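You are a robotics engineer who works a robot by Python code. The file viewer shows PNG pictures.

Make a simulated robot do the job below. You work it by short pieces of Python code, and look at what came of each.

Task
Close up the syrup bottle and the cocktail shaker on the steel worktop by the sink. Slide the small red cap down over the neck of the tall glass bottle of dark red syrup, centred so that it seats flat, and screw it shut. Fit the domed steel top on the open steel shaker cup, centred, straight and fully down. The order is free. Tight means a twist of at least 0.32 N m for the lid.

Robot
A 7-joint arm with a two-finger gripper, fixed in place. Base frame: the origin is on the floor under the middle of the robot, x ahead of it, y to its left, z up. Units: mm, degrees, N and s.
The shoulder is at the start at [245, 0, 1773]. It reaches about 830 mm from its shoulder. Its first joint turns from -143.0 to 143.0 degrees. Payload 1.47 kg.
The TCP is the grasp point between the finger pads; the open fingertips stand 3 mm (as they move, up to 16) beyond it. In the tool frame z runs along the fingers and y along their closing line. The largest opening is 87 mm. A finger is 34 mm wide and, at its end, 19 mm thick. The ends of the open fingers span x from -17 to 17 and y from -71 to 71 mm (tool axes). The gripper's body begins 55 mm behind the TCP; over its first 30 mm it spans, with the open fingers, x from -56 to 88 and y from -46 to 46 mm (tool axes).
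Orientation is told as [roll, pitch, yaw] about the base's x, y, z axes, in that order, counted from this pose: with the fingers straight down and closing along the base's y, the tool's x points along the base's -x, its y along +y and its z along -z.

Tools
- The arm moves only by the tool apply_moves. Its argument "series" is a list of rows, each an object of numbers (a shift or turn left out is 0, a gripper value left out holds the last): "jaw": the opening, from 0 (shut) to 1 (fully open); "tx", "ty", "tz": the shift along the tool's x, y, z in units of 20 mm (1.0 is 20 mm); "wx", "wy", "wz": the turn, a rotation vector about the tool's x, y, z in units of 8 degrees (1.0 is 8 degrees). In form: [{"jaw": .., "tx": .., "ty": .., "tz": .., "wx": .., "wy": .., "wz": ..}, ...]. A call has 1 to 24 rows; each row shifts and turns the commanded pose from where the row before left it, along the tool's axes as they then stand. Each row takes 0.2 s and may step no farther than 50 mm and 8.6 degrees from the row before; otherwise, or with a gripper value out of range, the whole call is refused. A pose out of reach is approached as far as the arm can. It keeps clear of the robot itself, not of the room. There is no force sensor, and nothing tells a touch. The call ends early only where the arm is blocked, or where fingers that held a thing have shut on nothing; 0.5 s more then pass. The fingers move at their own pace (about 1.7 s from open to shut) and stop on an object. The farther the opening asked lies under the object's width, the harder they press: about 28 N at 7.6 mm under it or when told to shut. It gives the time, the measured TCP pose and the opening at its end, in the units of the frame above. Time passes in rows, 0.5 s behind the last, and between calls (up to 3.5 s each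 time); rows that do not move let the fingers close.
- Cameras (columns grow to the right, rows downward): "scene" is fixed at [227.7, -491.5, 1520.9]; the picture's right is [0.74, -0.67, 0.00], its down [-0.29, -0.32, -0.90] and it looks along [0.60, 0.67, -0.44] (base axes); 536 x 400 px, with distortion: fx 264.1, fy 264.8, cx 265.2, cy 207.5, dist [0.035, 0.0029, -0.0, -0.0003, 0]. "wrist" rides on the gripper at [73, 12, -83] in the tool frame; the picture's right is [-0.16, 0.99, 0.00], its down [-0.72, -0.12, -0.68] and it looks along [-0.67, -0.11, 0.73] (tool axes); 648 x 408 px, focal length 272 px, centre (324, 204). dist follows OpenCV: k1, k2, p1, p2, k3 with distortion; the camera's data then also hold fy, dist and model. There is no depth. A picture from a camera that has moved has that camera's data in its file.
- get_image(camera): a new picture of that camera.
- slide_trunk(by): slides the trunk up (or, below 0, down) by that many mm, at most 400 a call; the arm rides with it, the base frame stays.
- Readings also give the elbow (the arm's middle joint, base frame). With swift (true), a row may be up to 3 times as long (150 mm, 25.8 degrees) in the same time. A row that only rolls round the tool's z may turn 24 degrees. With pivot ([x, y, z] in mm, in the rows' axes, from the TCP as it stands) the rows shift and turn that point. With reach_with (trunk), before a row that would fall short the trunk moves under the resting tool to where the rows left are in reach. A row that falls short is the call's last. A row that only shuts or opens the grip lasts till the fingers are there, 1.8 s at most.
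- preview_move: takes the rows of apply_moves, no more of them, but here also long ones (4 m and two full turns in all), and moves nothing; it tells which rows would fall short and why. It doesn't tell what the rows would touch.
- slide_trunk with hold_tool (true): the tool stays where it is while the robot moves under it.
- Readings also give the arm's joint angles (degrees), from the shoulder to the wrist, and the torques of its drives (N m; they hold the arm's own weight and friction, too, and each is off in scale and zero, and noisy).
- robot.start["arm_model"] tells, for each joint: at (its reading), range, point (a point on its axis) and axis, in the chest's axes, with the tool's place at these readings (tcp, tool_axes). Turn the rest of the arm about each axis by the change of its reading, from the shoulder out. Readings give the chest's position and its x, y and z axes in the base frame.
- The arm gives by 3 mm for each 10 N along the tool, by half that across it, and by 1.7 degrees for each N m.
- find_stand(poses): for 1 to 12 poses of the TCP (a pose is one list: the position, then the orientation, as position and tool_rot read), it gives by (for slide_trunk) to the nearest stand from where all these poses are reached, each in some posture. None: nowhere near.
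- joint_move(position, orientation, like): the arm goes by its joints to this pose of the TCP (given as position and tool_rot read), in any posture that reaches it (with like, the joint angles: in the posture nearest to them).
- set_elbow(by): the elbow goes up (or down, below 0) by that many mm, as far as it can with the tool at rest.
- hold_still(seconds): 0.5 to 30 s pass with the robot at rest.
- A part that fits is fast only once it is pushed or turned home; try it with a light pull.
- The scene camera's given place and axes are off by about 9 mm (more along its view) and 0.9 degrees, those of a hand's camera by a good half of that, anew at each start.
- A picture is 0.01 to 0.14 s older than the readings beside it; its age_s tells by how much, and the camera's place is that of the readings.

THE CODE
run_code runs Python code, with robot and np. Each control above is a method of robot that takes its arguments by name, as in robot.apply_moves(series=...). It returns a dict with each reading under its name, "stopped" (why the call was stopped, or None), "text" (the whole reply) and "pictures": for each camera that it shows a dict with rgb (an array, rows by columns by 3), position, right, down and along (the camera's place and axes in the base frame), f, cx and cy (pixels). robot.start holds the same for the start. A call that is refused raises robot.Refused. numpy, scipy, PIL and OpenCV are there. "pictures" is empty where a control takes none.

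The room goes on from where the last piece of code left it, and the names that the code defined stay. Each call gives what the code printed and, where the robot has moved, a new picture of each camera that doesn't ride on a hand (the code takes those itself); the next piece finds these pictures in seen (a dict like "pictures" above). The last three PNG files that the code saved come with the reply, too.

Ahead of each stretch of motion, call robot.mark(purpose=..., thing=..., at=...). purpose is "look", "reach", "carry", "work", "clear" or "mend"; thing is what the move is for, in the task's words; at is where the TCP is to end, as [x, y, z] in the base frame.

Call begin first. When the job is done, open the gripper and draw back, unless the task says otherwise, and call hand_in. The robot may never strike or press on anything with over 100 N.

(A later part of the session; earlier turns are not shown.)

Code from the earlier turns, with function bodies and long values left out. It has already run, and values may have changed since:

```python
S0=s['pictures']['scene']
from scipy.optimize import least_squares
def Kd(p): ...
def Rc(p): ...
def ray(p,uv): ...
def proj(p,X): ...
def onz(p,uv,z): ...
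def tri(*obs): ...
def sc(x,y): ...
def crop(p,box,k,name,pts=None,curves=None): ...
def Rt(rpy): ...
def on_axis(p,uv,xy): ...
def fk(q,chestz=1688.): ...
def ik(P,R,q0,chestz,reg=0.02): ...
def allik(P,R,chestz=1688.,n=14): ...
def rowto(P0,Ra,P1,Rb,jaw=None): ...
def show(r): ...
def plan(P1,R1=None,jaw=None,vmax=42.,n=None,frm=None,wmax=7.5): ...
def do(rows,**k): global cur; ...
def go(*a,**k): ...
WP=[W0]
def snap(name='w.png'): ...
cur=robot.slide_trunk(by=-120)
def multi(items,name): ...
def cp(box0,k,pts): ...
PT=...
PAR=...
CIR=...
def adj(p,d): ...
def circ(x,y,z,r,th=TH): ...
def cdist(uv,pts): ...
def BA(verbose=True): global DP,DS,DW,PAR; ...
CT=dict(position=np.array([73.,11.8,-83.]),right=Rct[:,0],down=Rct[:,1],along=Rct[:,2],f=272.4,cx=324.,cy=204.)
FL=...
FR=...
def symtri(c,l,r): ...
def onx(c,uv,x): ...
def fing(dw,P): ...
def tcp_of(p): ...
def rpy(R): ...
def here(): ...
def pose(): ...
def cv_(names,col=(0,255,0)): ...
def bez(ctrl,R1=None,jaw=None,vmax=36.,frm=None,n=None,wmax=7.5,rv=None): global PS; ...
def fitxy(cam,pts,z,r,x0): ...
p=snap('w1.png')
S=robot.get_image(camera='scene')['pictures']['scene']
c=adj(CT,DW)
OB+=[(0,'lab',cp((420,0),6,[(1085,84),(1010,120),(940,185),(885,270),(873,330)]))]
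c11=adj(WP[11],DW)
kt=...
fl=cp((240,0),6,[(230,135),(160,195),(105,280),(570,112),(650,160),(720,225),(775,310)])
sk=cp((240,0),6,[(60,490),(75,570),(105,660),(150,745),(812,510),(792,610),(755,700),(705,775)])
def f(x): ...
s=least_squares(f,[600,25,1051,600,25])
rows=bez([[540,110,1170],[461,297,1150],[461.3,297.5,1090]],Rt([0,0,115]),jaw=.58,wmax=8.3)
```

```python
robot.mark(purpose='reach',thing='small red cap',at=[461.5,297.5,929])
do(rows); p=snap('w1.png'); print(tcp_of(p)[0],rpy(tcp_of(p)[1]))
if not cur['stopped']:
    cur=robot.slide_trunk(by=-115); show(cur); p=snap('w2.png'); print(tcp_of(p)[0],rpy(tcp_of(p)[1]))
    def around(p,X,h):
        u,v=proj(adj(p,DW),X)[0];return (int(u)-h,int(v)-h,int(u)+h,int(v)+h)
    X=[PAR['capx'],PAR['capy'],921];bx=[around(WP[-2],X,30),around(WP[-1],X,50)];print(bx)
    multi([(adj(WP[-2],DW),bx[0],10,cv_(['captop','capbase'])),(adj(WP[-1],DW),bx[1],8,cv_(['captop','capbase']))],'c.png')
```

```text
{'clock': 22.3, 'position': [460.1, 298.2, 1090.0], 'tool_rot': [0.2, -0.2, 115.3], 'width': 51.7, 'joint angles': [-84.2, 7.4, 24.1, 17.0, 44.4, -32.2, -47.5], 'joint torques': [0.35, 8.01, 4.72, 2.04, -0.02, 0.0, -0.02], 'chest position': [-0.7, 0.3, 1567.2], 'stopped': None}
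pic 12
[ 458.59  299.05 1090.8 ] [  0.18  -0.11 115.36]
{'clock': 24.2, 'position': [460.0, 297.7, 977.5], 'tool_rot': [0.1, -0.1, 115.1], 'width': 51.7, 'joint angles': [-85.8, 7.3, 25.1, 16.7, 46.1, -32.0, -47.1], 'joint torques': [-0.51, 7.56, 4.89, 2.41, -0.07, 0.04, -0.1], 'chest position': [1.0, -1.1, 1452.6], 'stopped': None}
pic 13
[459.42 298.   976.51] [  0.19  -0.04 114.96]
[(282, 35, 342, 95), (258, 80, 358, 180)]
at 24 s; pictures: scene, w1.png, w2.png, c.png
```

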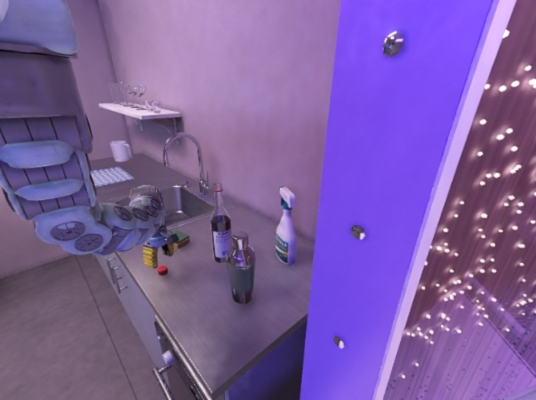

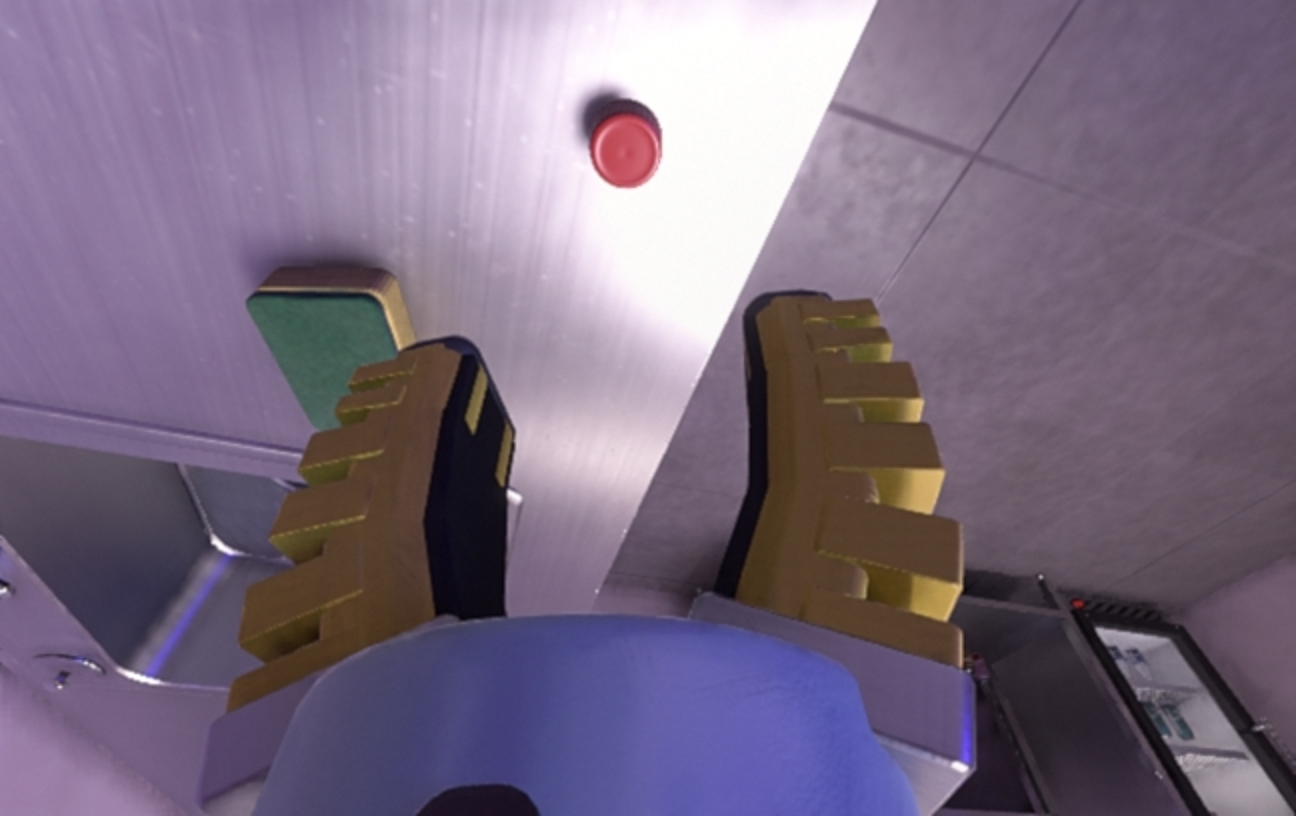

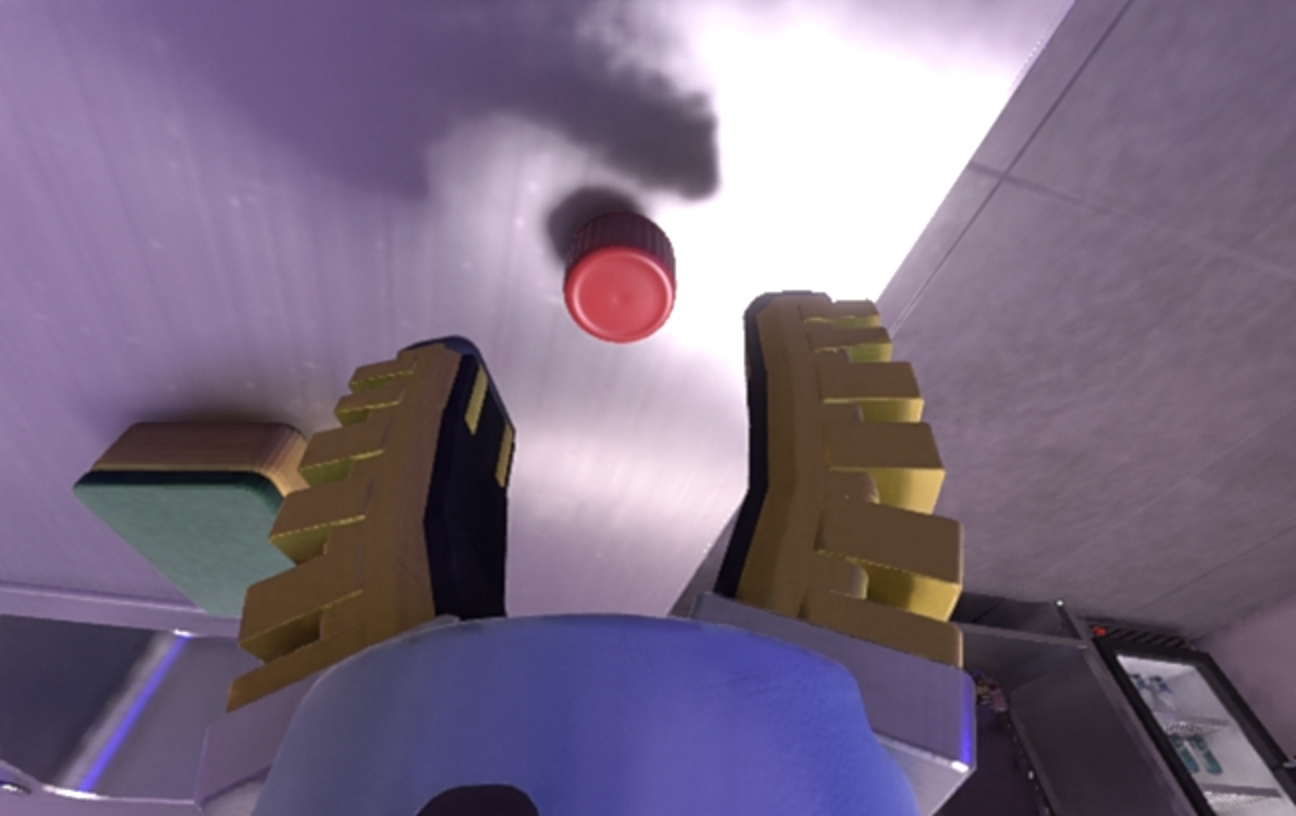

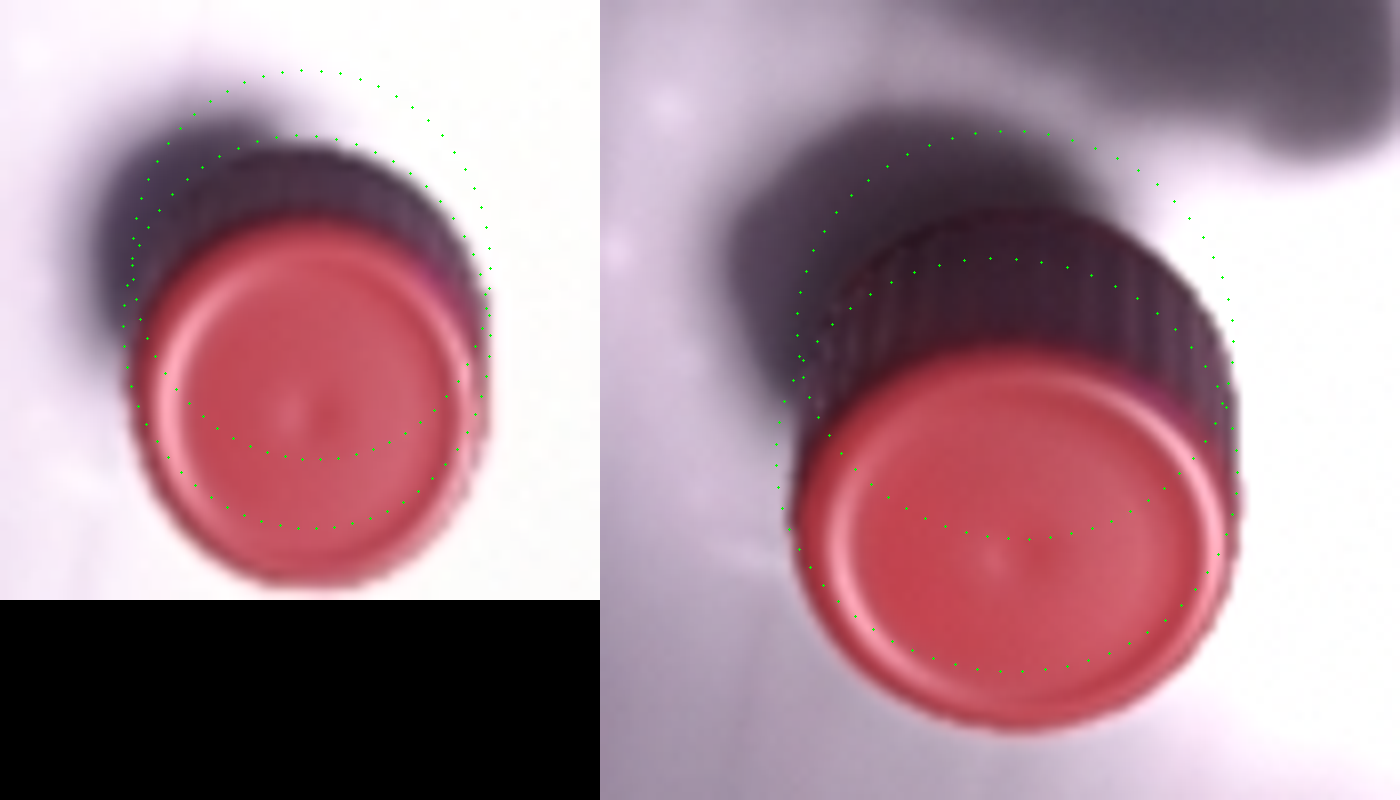

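```python
OB+=[(12,'captop',cp((282,35),10,[(315,210),(220,237),(150,305),(126,390),(150,495),(220,568),(315,591),(410,560),(475,475),(491,400),(465,310),(400,238)]))]
OB+=[(12,'capbase',cp((282,35),10,[(300,141),(370,157),(430,200),(470,255)]))]
OB+=[(13,'captop',cp((258,80),8,[(420,337),(310,365),(225,435),(188,525),(220,630),(310,710),(425,737),(540,700),(620,610),(645,515),(610,430),(530,363)]))]
OB+=[(13,'capbase',cp((258,80),8,[(420,204),(330,228),(260,280),(500,220),(570,265),(620,335)]))]
PT['sponge1']+=[(12,(123.5,150.5)),(13,(37,244))]
def fing(dw,P):
    c=adj(CT,dw);L=np.array([onx(c,l,P['fx']) for l in FL[:13]]);R=np.array([onx(c,r,P['fx']) for r in FR[:13]])
    return np.r_[(L[:,1]+R[:,1])/2/.6,(L[:,2]-R[:,2])/.6,((R[11,1]-L[11,1])/2-70.5)/3,(P['fx']-17.3)/1]
PAR['fx']=17.3;EXTRA=[fing]
BA();c=adj(CT,DW);print(c['position'])
for l,r in zip(cp((0,0),2,[(415,357),(405,385),(450,336),(463,354),(445,402)]),cp((0,0),2,[(801,303),(806,331),(775,291),(757,315),(766,372)])): print(onx(c,l,17),onx(c,r,17),onx(c,l,12),onx(c,r,12),symtri(c,l,r)[0])
print('open tip',onx(c,FL[-1],12),onx(c,FR[-1],12),onx(c,FL[-1],14),onx(c,FR[-1],14))
crop(WP[13],(185,160,275,260),9,'a.png')
S=robot.get_image(camera='scene')['pictures']['scene'];P13,R13=tcp_of(WP[13])
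tips=np.array([[x,y,z] for x in np.linspace(-15,15,7) for y in (-27,27) for z in (0,12)])@R13.T+P13
crop(adj(S,DS),(130,225,195,285),14,'s.png',curves=cv_(['captop'])+[(tips,(0,255,255))])
```

```text
1 cuprim -0.21 0.37 | 2 cuprim -0.01 0.31 | 0 cuprim 0.18 0.3 | s cuprim -0.11 0.24 | 1 cupbase -0.2 0.3 | 2 cupbase 0.21 0.16 | s cupbase -0.09 0.08 | 3 domebase 0.2 0.24 | 2 domebase 0.13 0.32 | 3 domesh -0.1 0.45 | 2 domesh -0.14 0.39 | 3 knobbase -0.25 0.4 | 2 knobbase -0.37 0.49 | 3 knobtop 0.19 0.4 | 2 knobtop -0.0 0.32 | 3 captop -0.08 0.27 | 2 captop -0.15 0.31 | s captop 0.33 0.25 | 3 capbase -0.14 0.39 | 2 capbase -0.16 0.26 | s capbase -0.05 0.22 | 4 domebase -0.27 0.43 | 4 domeskirt 0.3 0.66 | 3 domeskirt -0.07 0.31 | 2 domeskirt 0.02 0.32 | 4 domesh 0.22 0.5 | 4 knobbase 0.23 0.4 | 4 knobtop -0.21 0.6 | 4 captop 0.03 0.13 | 4 capbase 0.04 0.27 | 5 d5base 0.02 0.2 | 5 d5sk -0.23 0.57 | 5 captop -0.01 0.29 | 5 capbase 0.11 0.22 | 6 cuprim 0.15 0.33 | 1 ring -0.01 0.19 | s ring 0.04 0.04 | 1 mouth -0.01 0.18 | s mouth 0.16 0.19 | 6 lab 0.13 0.45 | 7 lab -0.08 0.21 | 0 lab 0.02 0.15 | 12 captop -0.01 0.19 | 12 capbase -0.09 0.22 | 13 captop 0.04 0.54 | 13 capbase -0.05 0.28 | corner_far 0 [0.12 0.44] | corner_far 1 [0.5  0.24] | corner_far 2 [-0.77 -1.07] | corner_near 2 [-0.    0.08] | corner_near s [-0.14  0.06] | sponge1 1 [ 0.4  -0.09] | sponge1 2 [-0.16  0.25] | sponge1 3 [0.69 0.35] | sponge1 4 [-0.52  0.13] | sponge1 12 [-0.17 -0.6 ] | sponge1 13 [0.39 0.19] | sinkc 1 [-1.59  0.  ] | sinkc 3 [-0.15  0.17] | sinkc 4 [ 1.43 -0.15] | labc 6 [0.99 0.37] | labc 7 [-0.   -0.33] | labc 0 [-0.44  0.11] | labc 3 [-0.51 -0.07] | 
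extra [ 0.09  0.19  0.38  0.26  0.3   0.08  0.3  -0.    0.31  0.07  0.19  0.38 -0.05  0.01 -0.1  -0.53 -0.13 -0.07 -0.05  0.14  0.2  -0.13  0.45  0.13
 -0.02  0.06  1.36 -1.54]

DW [ 5.65 -1.83 -3.41  0.    0.51  0.14] [0.39 2.68 2.87 0.11 0.09 0.05] 
DS [-4.98  0.89  7.13  0.09  0.14 -0.07] [3.97 4.05 3.57 0.28 0.26 0.2 ]
{'zt': (911.5, 4.0), 'cupx': (597.3, 0.5), 'cupy': (26.2, 0.5), 'cupz': (1051.6, 3.9), 'cupr': (41.3, 0.2), 'cuprb': (30.5, 0.6), 'domex': (451.9, 0.5), 'domey': (155.9, 0.3), 'domer': (43.0, 0.3), 'domesz': (938.3, 4.2), 'domesr': (37.6, 0.2), 'kbz': (966.3, 4.2), 'kr': (22.5, 0.3), 'ktz': (999.3, 4.0), 'capx': (459.3, 0.3), 'capy': (299.6, 0.4), 'capr': (15.8, 0.2), 'capz': (930.6, 4.0), 'skz': (934.2, 4.3), 'skr': (41.1, 0.4), 'ktr': (21.9, 0.1), 'captr': (15.4, 0.1), 'flz': (922.0, 4.2), 'd5x': (452.0, 0.6), 'd5y': (153.9, 0.5), 'bx': (658.9, 1.4), 'by': (227.1, 1.5), 'ringz': (1188.1, 4.1), 'ringr': (16.4, 0.7), 'mz': (1208.5, 4.0), 'mr': (12.8, 0.3), 'lbz': (941.8, 4.8), 'lbr': (36.5, 1.3), 'fx': (15.8, 1.3)}
[ 75.73  17.95 -84.25]
[ 17.   -37.68   2.88] [17.   38.41  3.72] [ 12.   -42.42  10.3 ] [12.   40.15 11.21] [16.17 38.65  4.56]
[ 17.   -36.82  -5.9 ] [17.   37.42 -5.15] [ 12.   -41.49   0.77] [12.   39.08  1.58] [16.36 37.58 -4.65]
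[ 17.   -31.95   8.8 ] [17.   34.53  9.04] [ 12.   -36.2   16.73] [12.   35.94 16.99] [12.57 35.77 15.97]
[ 17.   -27.34   1.71] [17.   29.93  1.71] [ 12.   -31.2    9.03] [12.   30.95  9.03] [12.44 30.86  8.39]
[ 17.   -27.12 -12.36] [ 17.    28.88 -14.88] [ 12.   -30.96  -6.24] [12.   29.81 -8.97] [12.9  29.75 -8.78]
open tip [ 12.   -65.77   4.98] [12.   66.07  5.17] [ 14.   -63.15   2.18] [14.   64.56  2.36]
at 24 s; pictures: a.png, s.png
```

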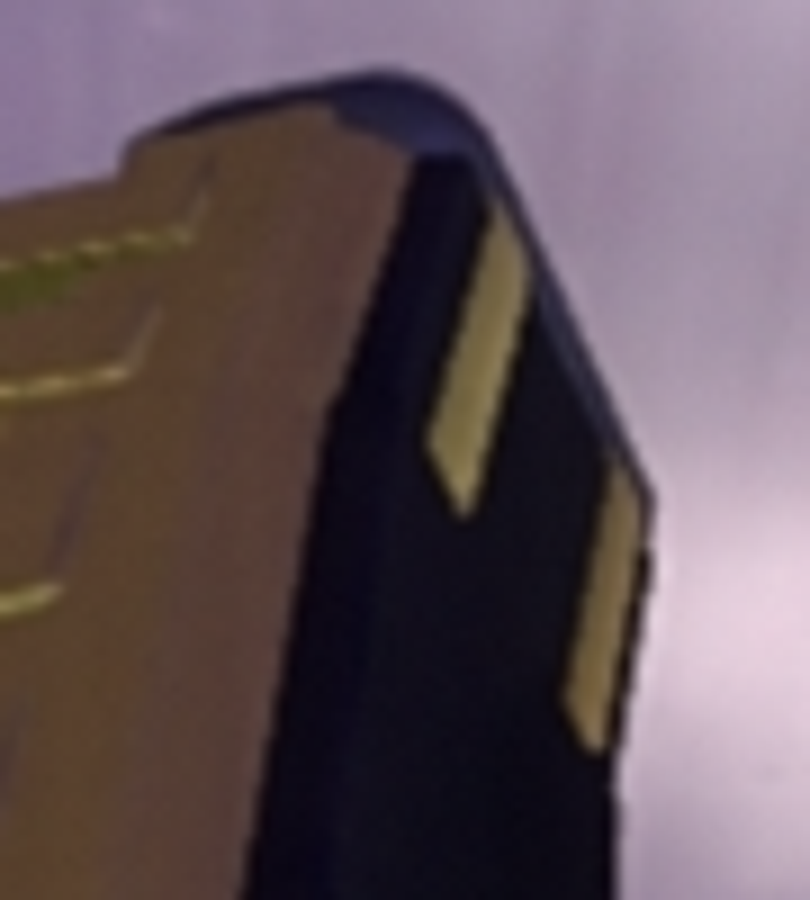

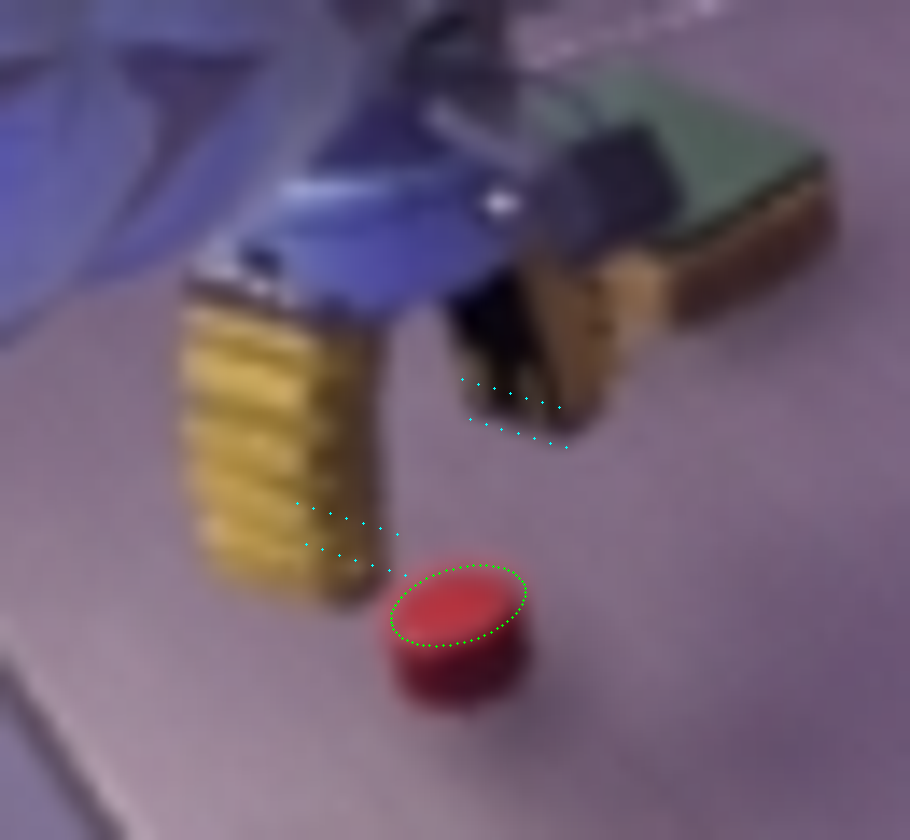

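```python
RC=Rt([0,0,115])
robot.mark(purpose='reach',thing='small red cap',at=[459.3,299.6,929.5])
go([PAR['capx'],PAR['capy'],929.5],RC,jaw=.47,n=4); p=snap('w1.png'); print(tcp_of(p)[0],rpy(tcp_of(p)[1]))
crop(adj(p,DW),(230,110,390,260),7,'c.png',curves=cv_(['captop','capbase']))
```

```text
{'clock': 25.5, 'position': [460.6, 298.6, 928.1], 'tool_rot': [0.2, -0.1, 115.1], 'width': 42.8, 'joint angles': [-89.9, 8.7, 22.2, 11.6, 39.5, -27.6, -54.5], 'joint torques': [-0.08, 7.28, 4.89, 3.03, -0.05, -0.02, -0.07], 'chest position': [1.0, -1.1, 1452.6], 'stopped': None}
pic 14
[458.57 299.43 927.92] [  0.34   0.   115.02]
at 25 s; pictures: scene, w1.png, c.png
```

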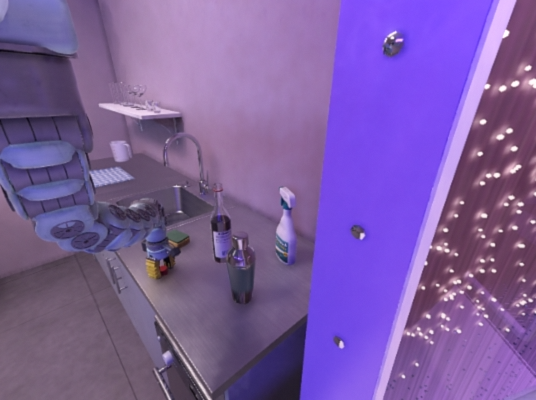

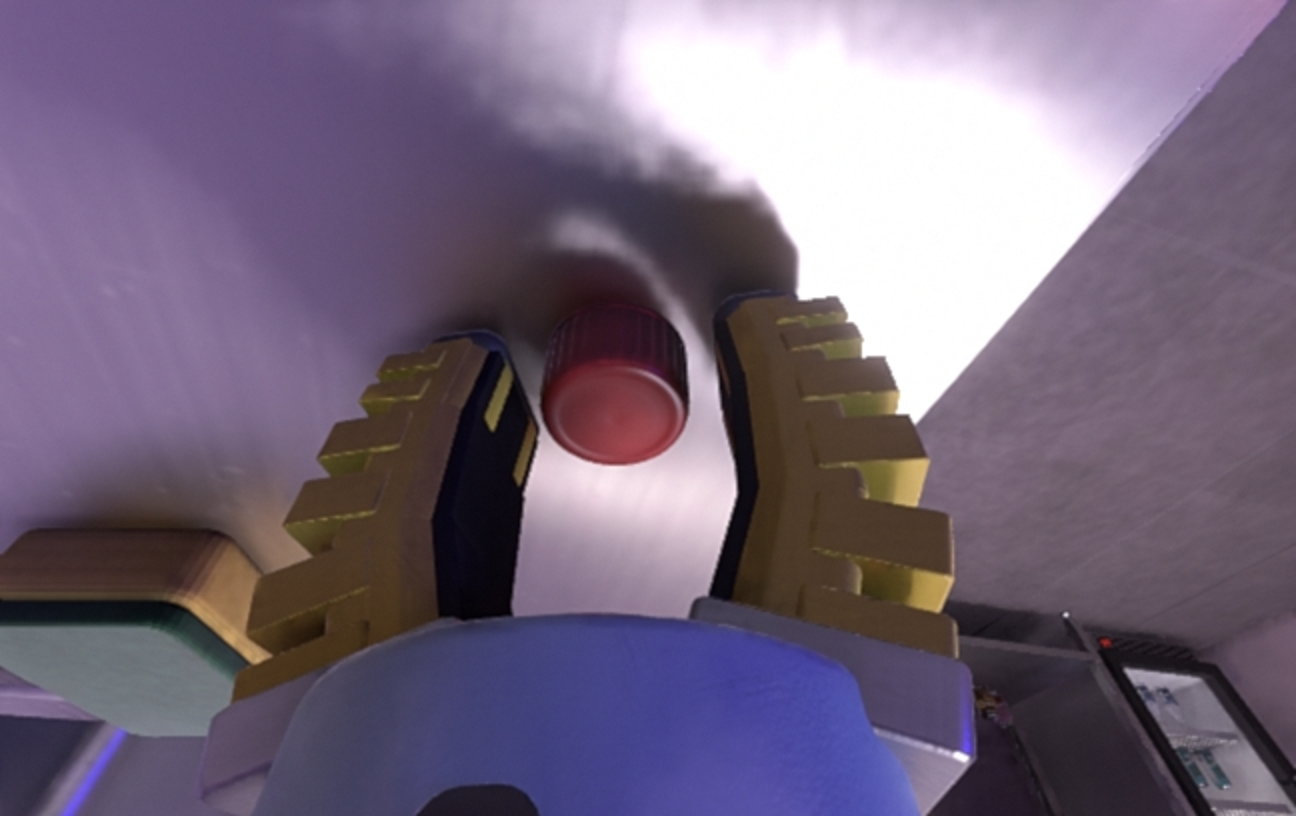

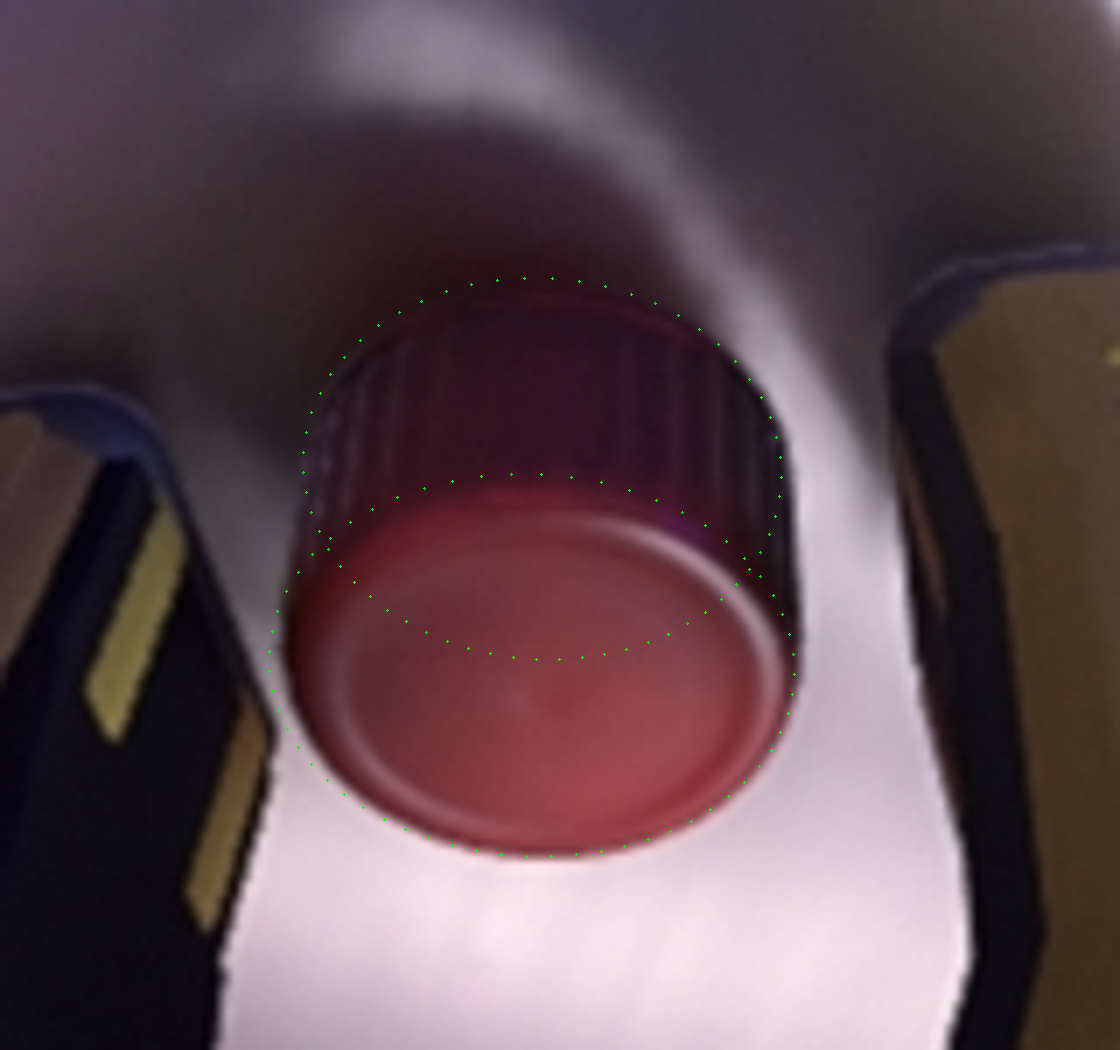

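```python
robot.mark(purpose='reach',thing='small red cap',at=[459.3,299.6,928.5])
do([dict(jaw=0.0),dict()]); p=snap('w1.png'); print(tcp_of(p)[0],rpy(tcp_of(p)[1]))
def bright(p,g=.6):
    q=dict(p);q['rgb']=(255*(p['rgb']/255.)**g).astype(np.uint8);return q
crop(bright(adj(p,DW)),(230,110,390,260),7,'c.png',curves=cv_(['captop','capbase']))
```

```text
{'clock': 26.6, 'position': [458.6, 299.3, 929.5], 'tool_rot': [0.2, -0.1, 115.2], 'width': 22.6, 'joint angles': [-89.8, 8.6, 22.2, 11.7, 39.6, -27.7, -54.3], 'joint torques': [0.12, 5.17, 4.69, 0.88, -0.1, 0.14, 0.0], 'chest position': [1.1, -1.0, 1452.6], 'stopped': None}
pic 15
[460.04 300.99 928.59] [  0.28  -0.04 115.09]
at 27 s; pictures: scene, w1.png, c.png
```

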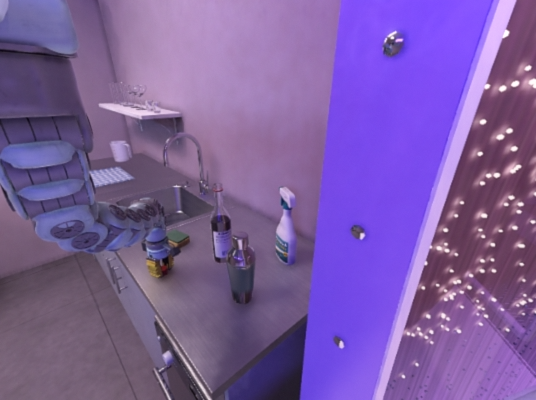

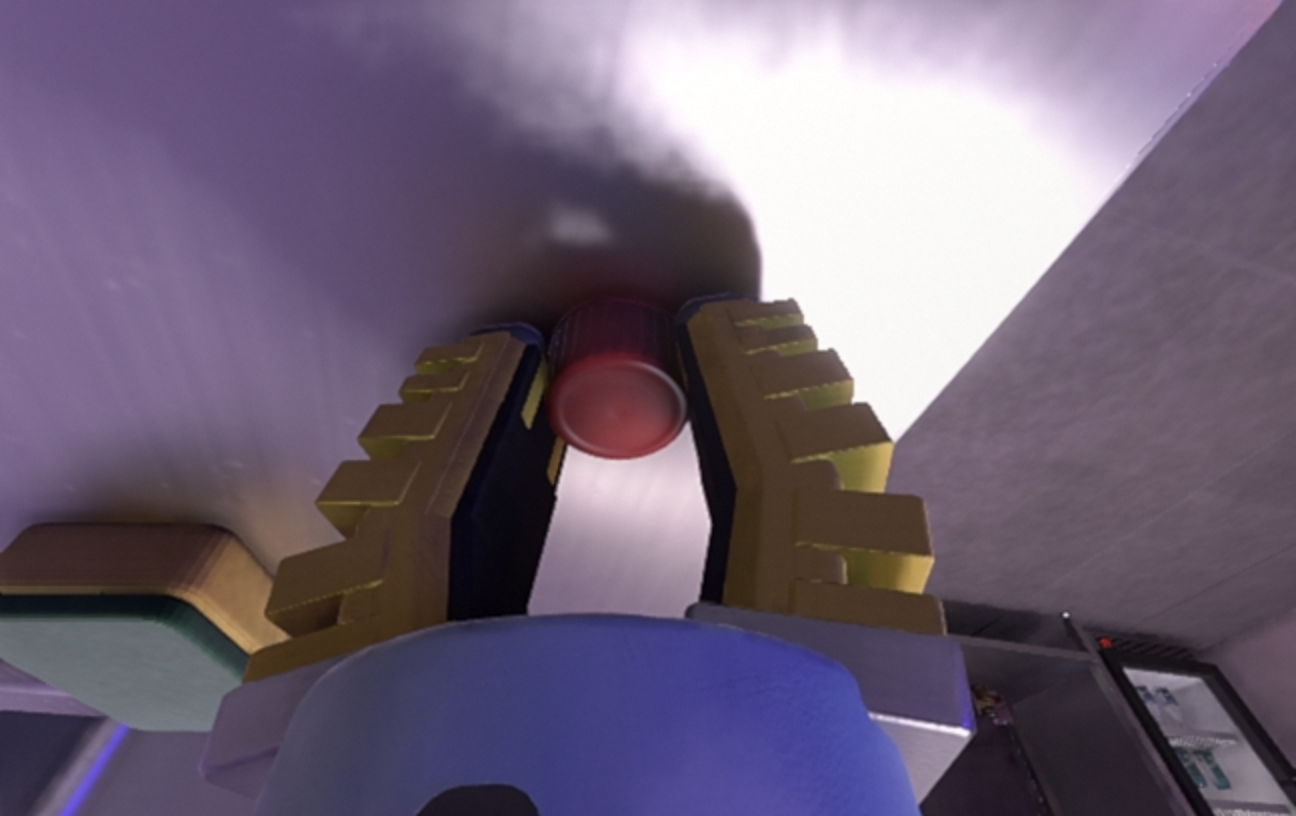

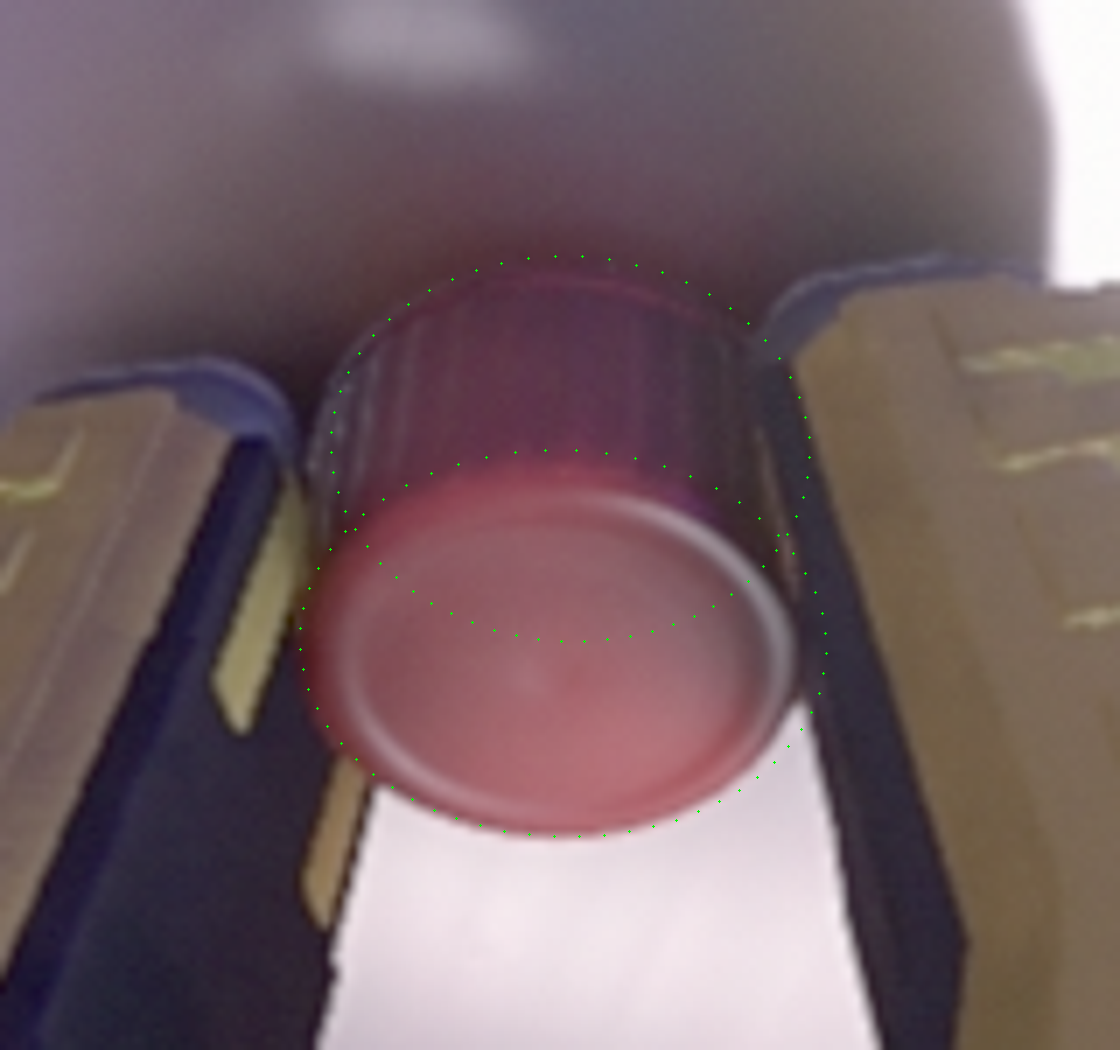

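```python
robot.mark(purpose='carry',thing='small red cap',at=[659,227,1208])
cur=robot.slide_trunk(by=135); show(cur); p=snap('w1.png'); print(tcp_of(p)[0],rpy(tcp_of(p)[1]))
crop(bright(p),(230,110,390,260),7,'c.png')
for yaw in (205,200,195):
    rows=bez([[462,299,1200],[540,270,1262],[659,227,1262]],Rt([0,0,yaw]),wmax=8.3)
    print(yaw,len(rows),robot.preview_move(series=rows)['text'])
print(np.array([p for p,_ in PS]))
```

```text
{'clock': 28.7, 'position': [458.3, 299.9, 1062.8], 'tool_rot': [0.3, -0.1, 115.2], 'width': 22.8, 'joint angles': [-89.7, 8.7, 21.9, 11.5, 39.0, -27.6, -54.5], 'joint torques': [0.36, 8.27, 5.55, 2.48, 0.05, -0.07, -0.05], 'chest position': [-0.1, 0.5, 1588.5], 'stopped': None}
pic 16
[ 459.9   298.71 1062.89] [  0.4   -0.05 115.15]
205 12 every row is in reach
200 12 every row is in reach
195 11 every row is in reach
[[ 459.9   298.71 1062.89]
 [ 460.54  298.6  1079.41]
 [ 464.42  297.39 1112.2 ]
 [ 472.43  294.64 1144.12]
 [ 485.31  290.05 1174.17]
 [ 503.44  283.51 1200.96]
 [ 526.42  275.16 1223.13]
 [ 553.11  265.44 1239.93]
 [ 582.18  254.86 1251.51]
 [ 612.53  243.83 1258.48]
 [ 643.46  232.62 1261.64]
 [ 659.    227.   1262.  ]]
at 29 s; pictures: scene, w1.png, c.png
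```

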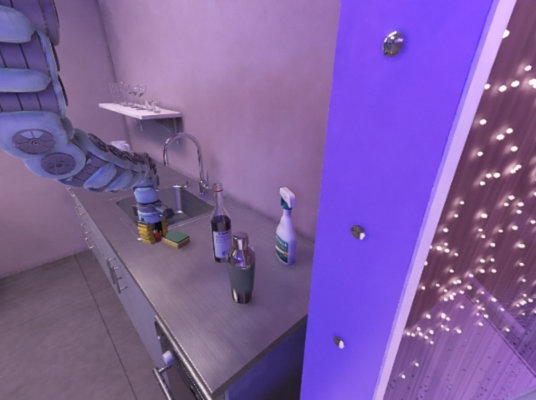

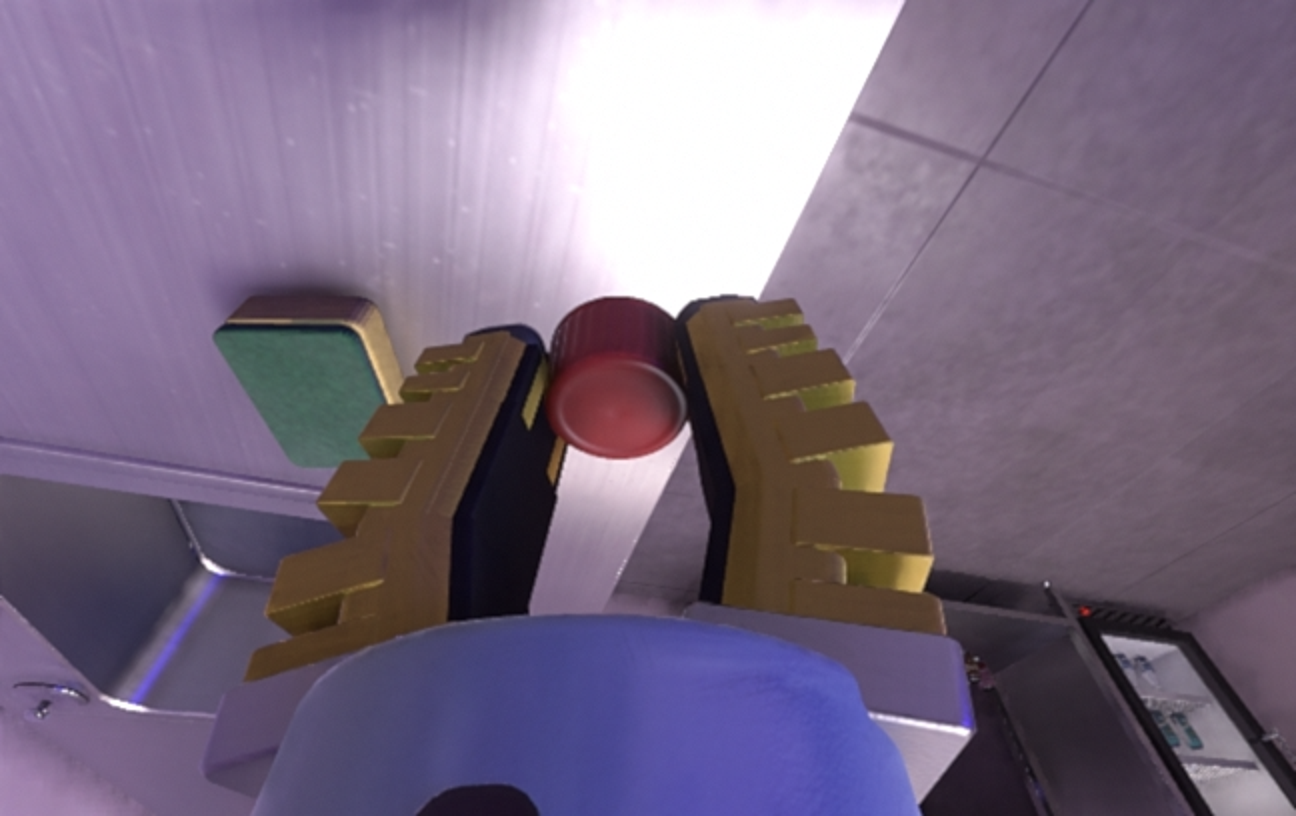

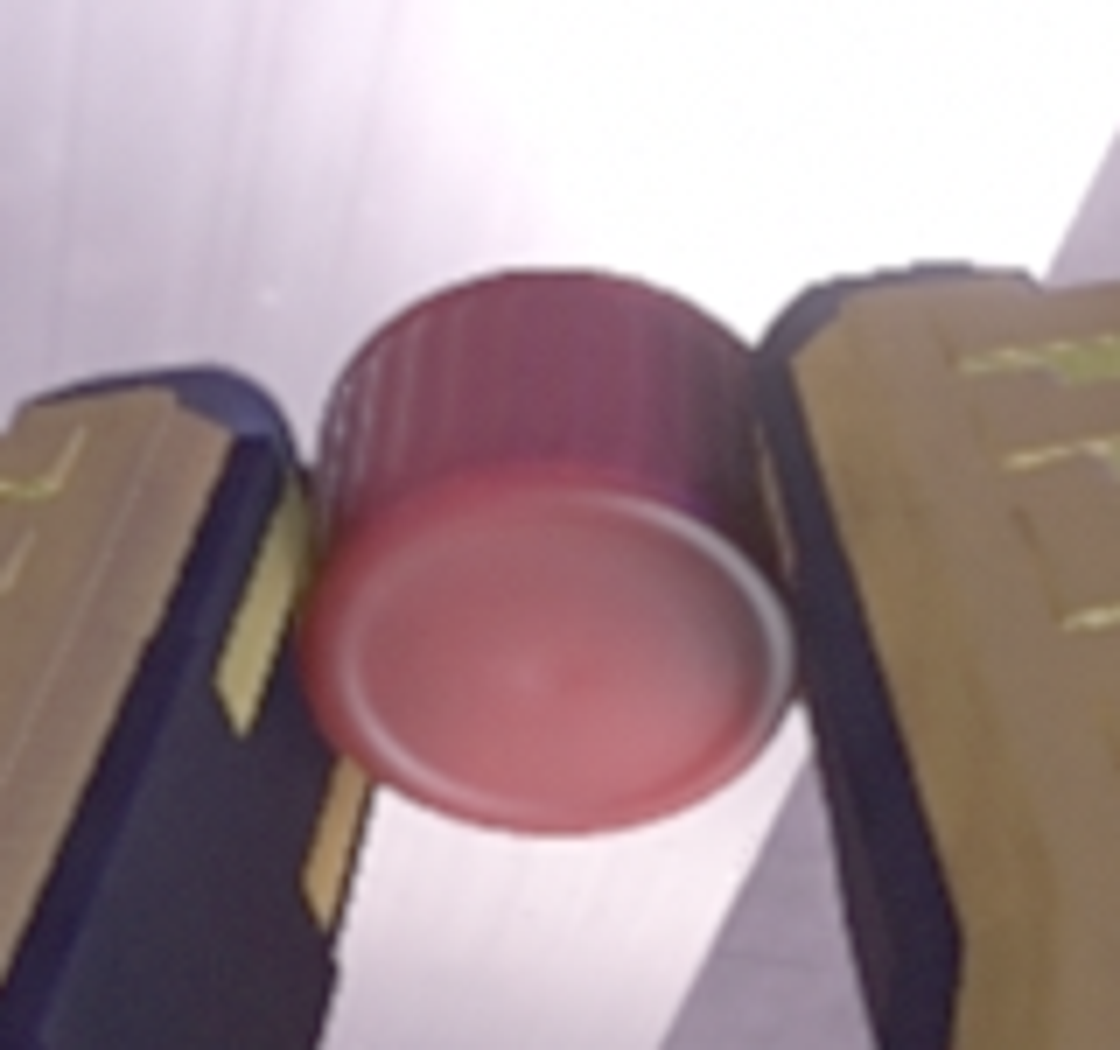

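```python
rows=bez([[462,299,1200],[540,270,1262],[659,227,1260]],Rt([0.1,0,200]),wmax=8.3)
t=robot.preview_move(series=rows+[dict(tz=65/20)]+[dict(wz=80/8)]*4)['text'];print(t)
if t.startswith('every'):
    do(rows); p=snap('w1.png'); print(tcp_of(p)[0],rpy(tcp_of(p)[1]))
    crop(adj(p,DW),(240,55,380,240),6,'c.png',curves=cv_(['ring','mouth']))
    S=robot.get_image(camera='scene')['pictures']['scene'];crop(adj(S,DS),(185,135,255,205),14,'s.png',curves=cv_(['mouth']))
```

```text
every row is in reach
{'clock': 31.6, 'position': [655.9, 225.6, 1262.8], 'tool_rot': [0.3, 0.3, -159.9], 'width': 21.4, 'joint angles': [-46.5, 21.0, 13.5, 12.7, 12.9, -38.5, -172.4], 'joint torques': [0.01, 12.08, 1.7, 2.2, 0.07, 0.21, 0.01], 'chest position': [-0.8, 0.5, 1586.6], 'stopped': None}
pic 17
[ 656.64  226.39 1262.8 ] [   0.37    0.5  -160.02]
at 32 s; pictures: scene, w1.png, c.png, s.png
```

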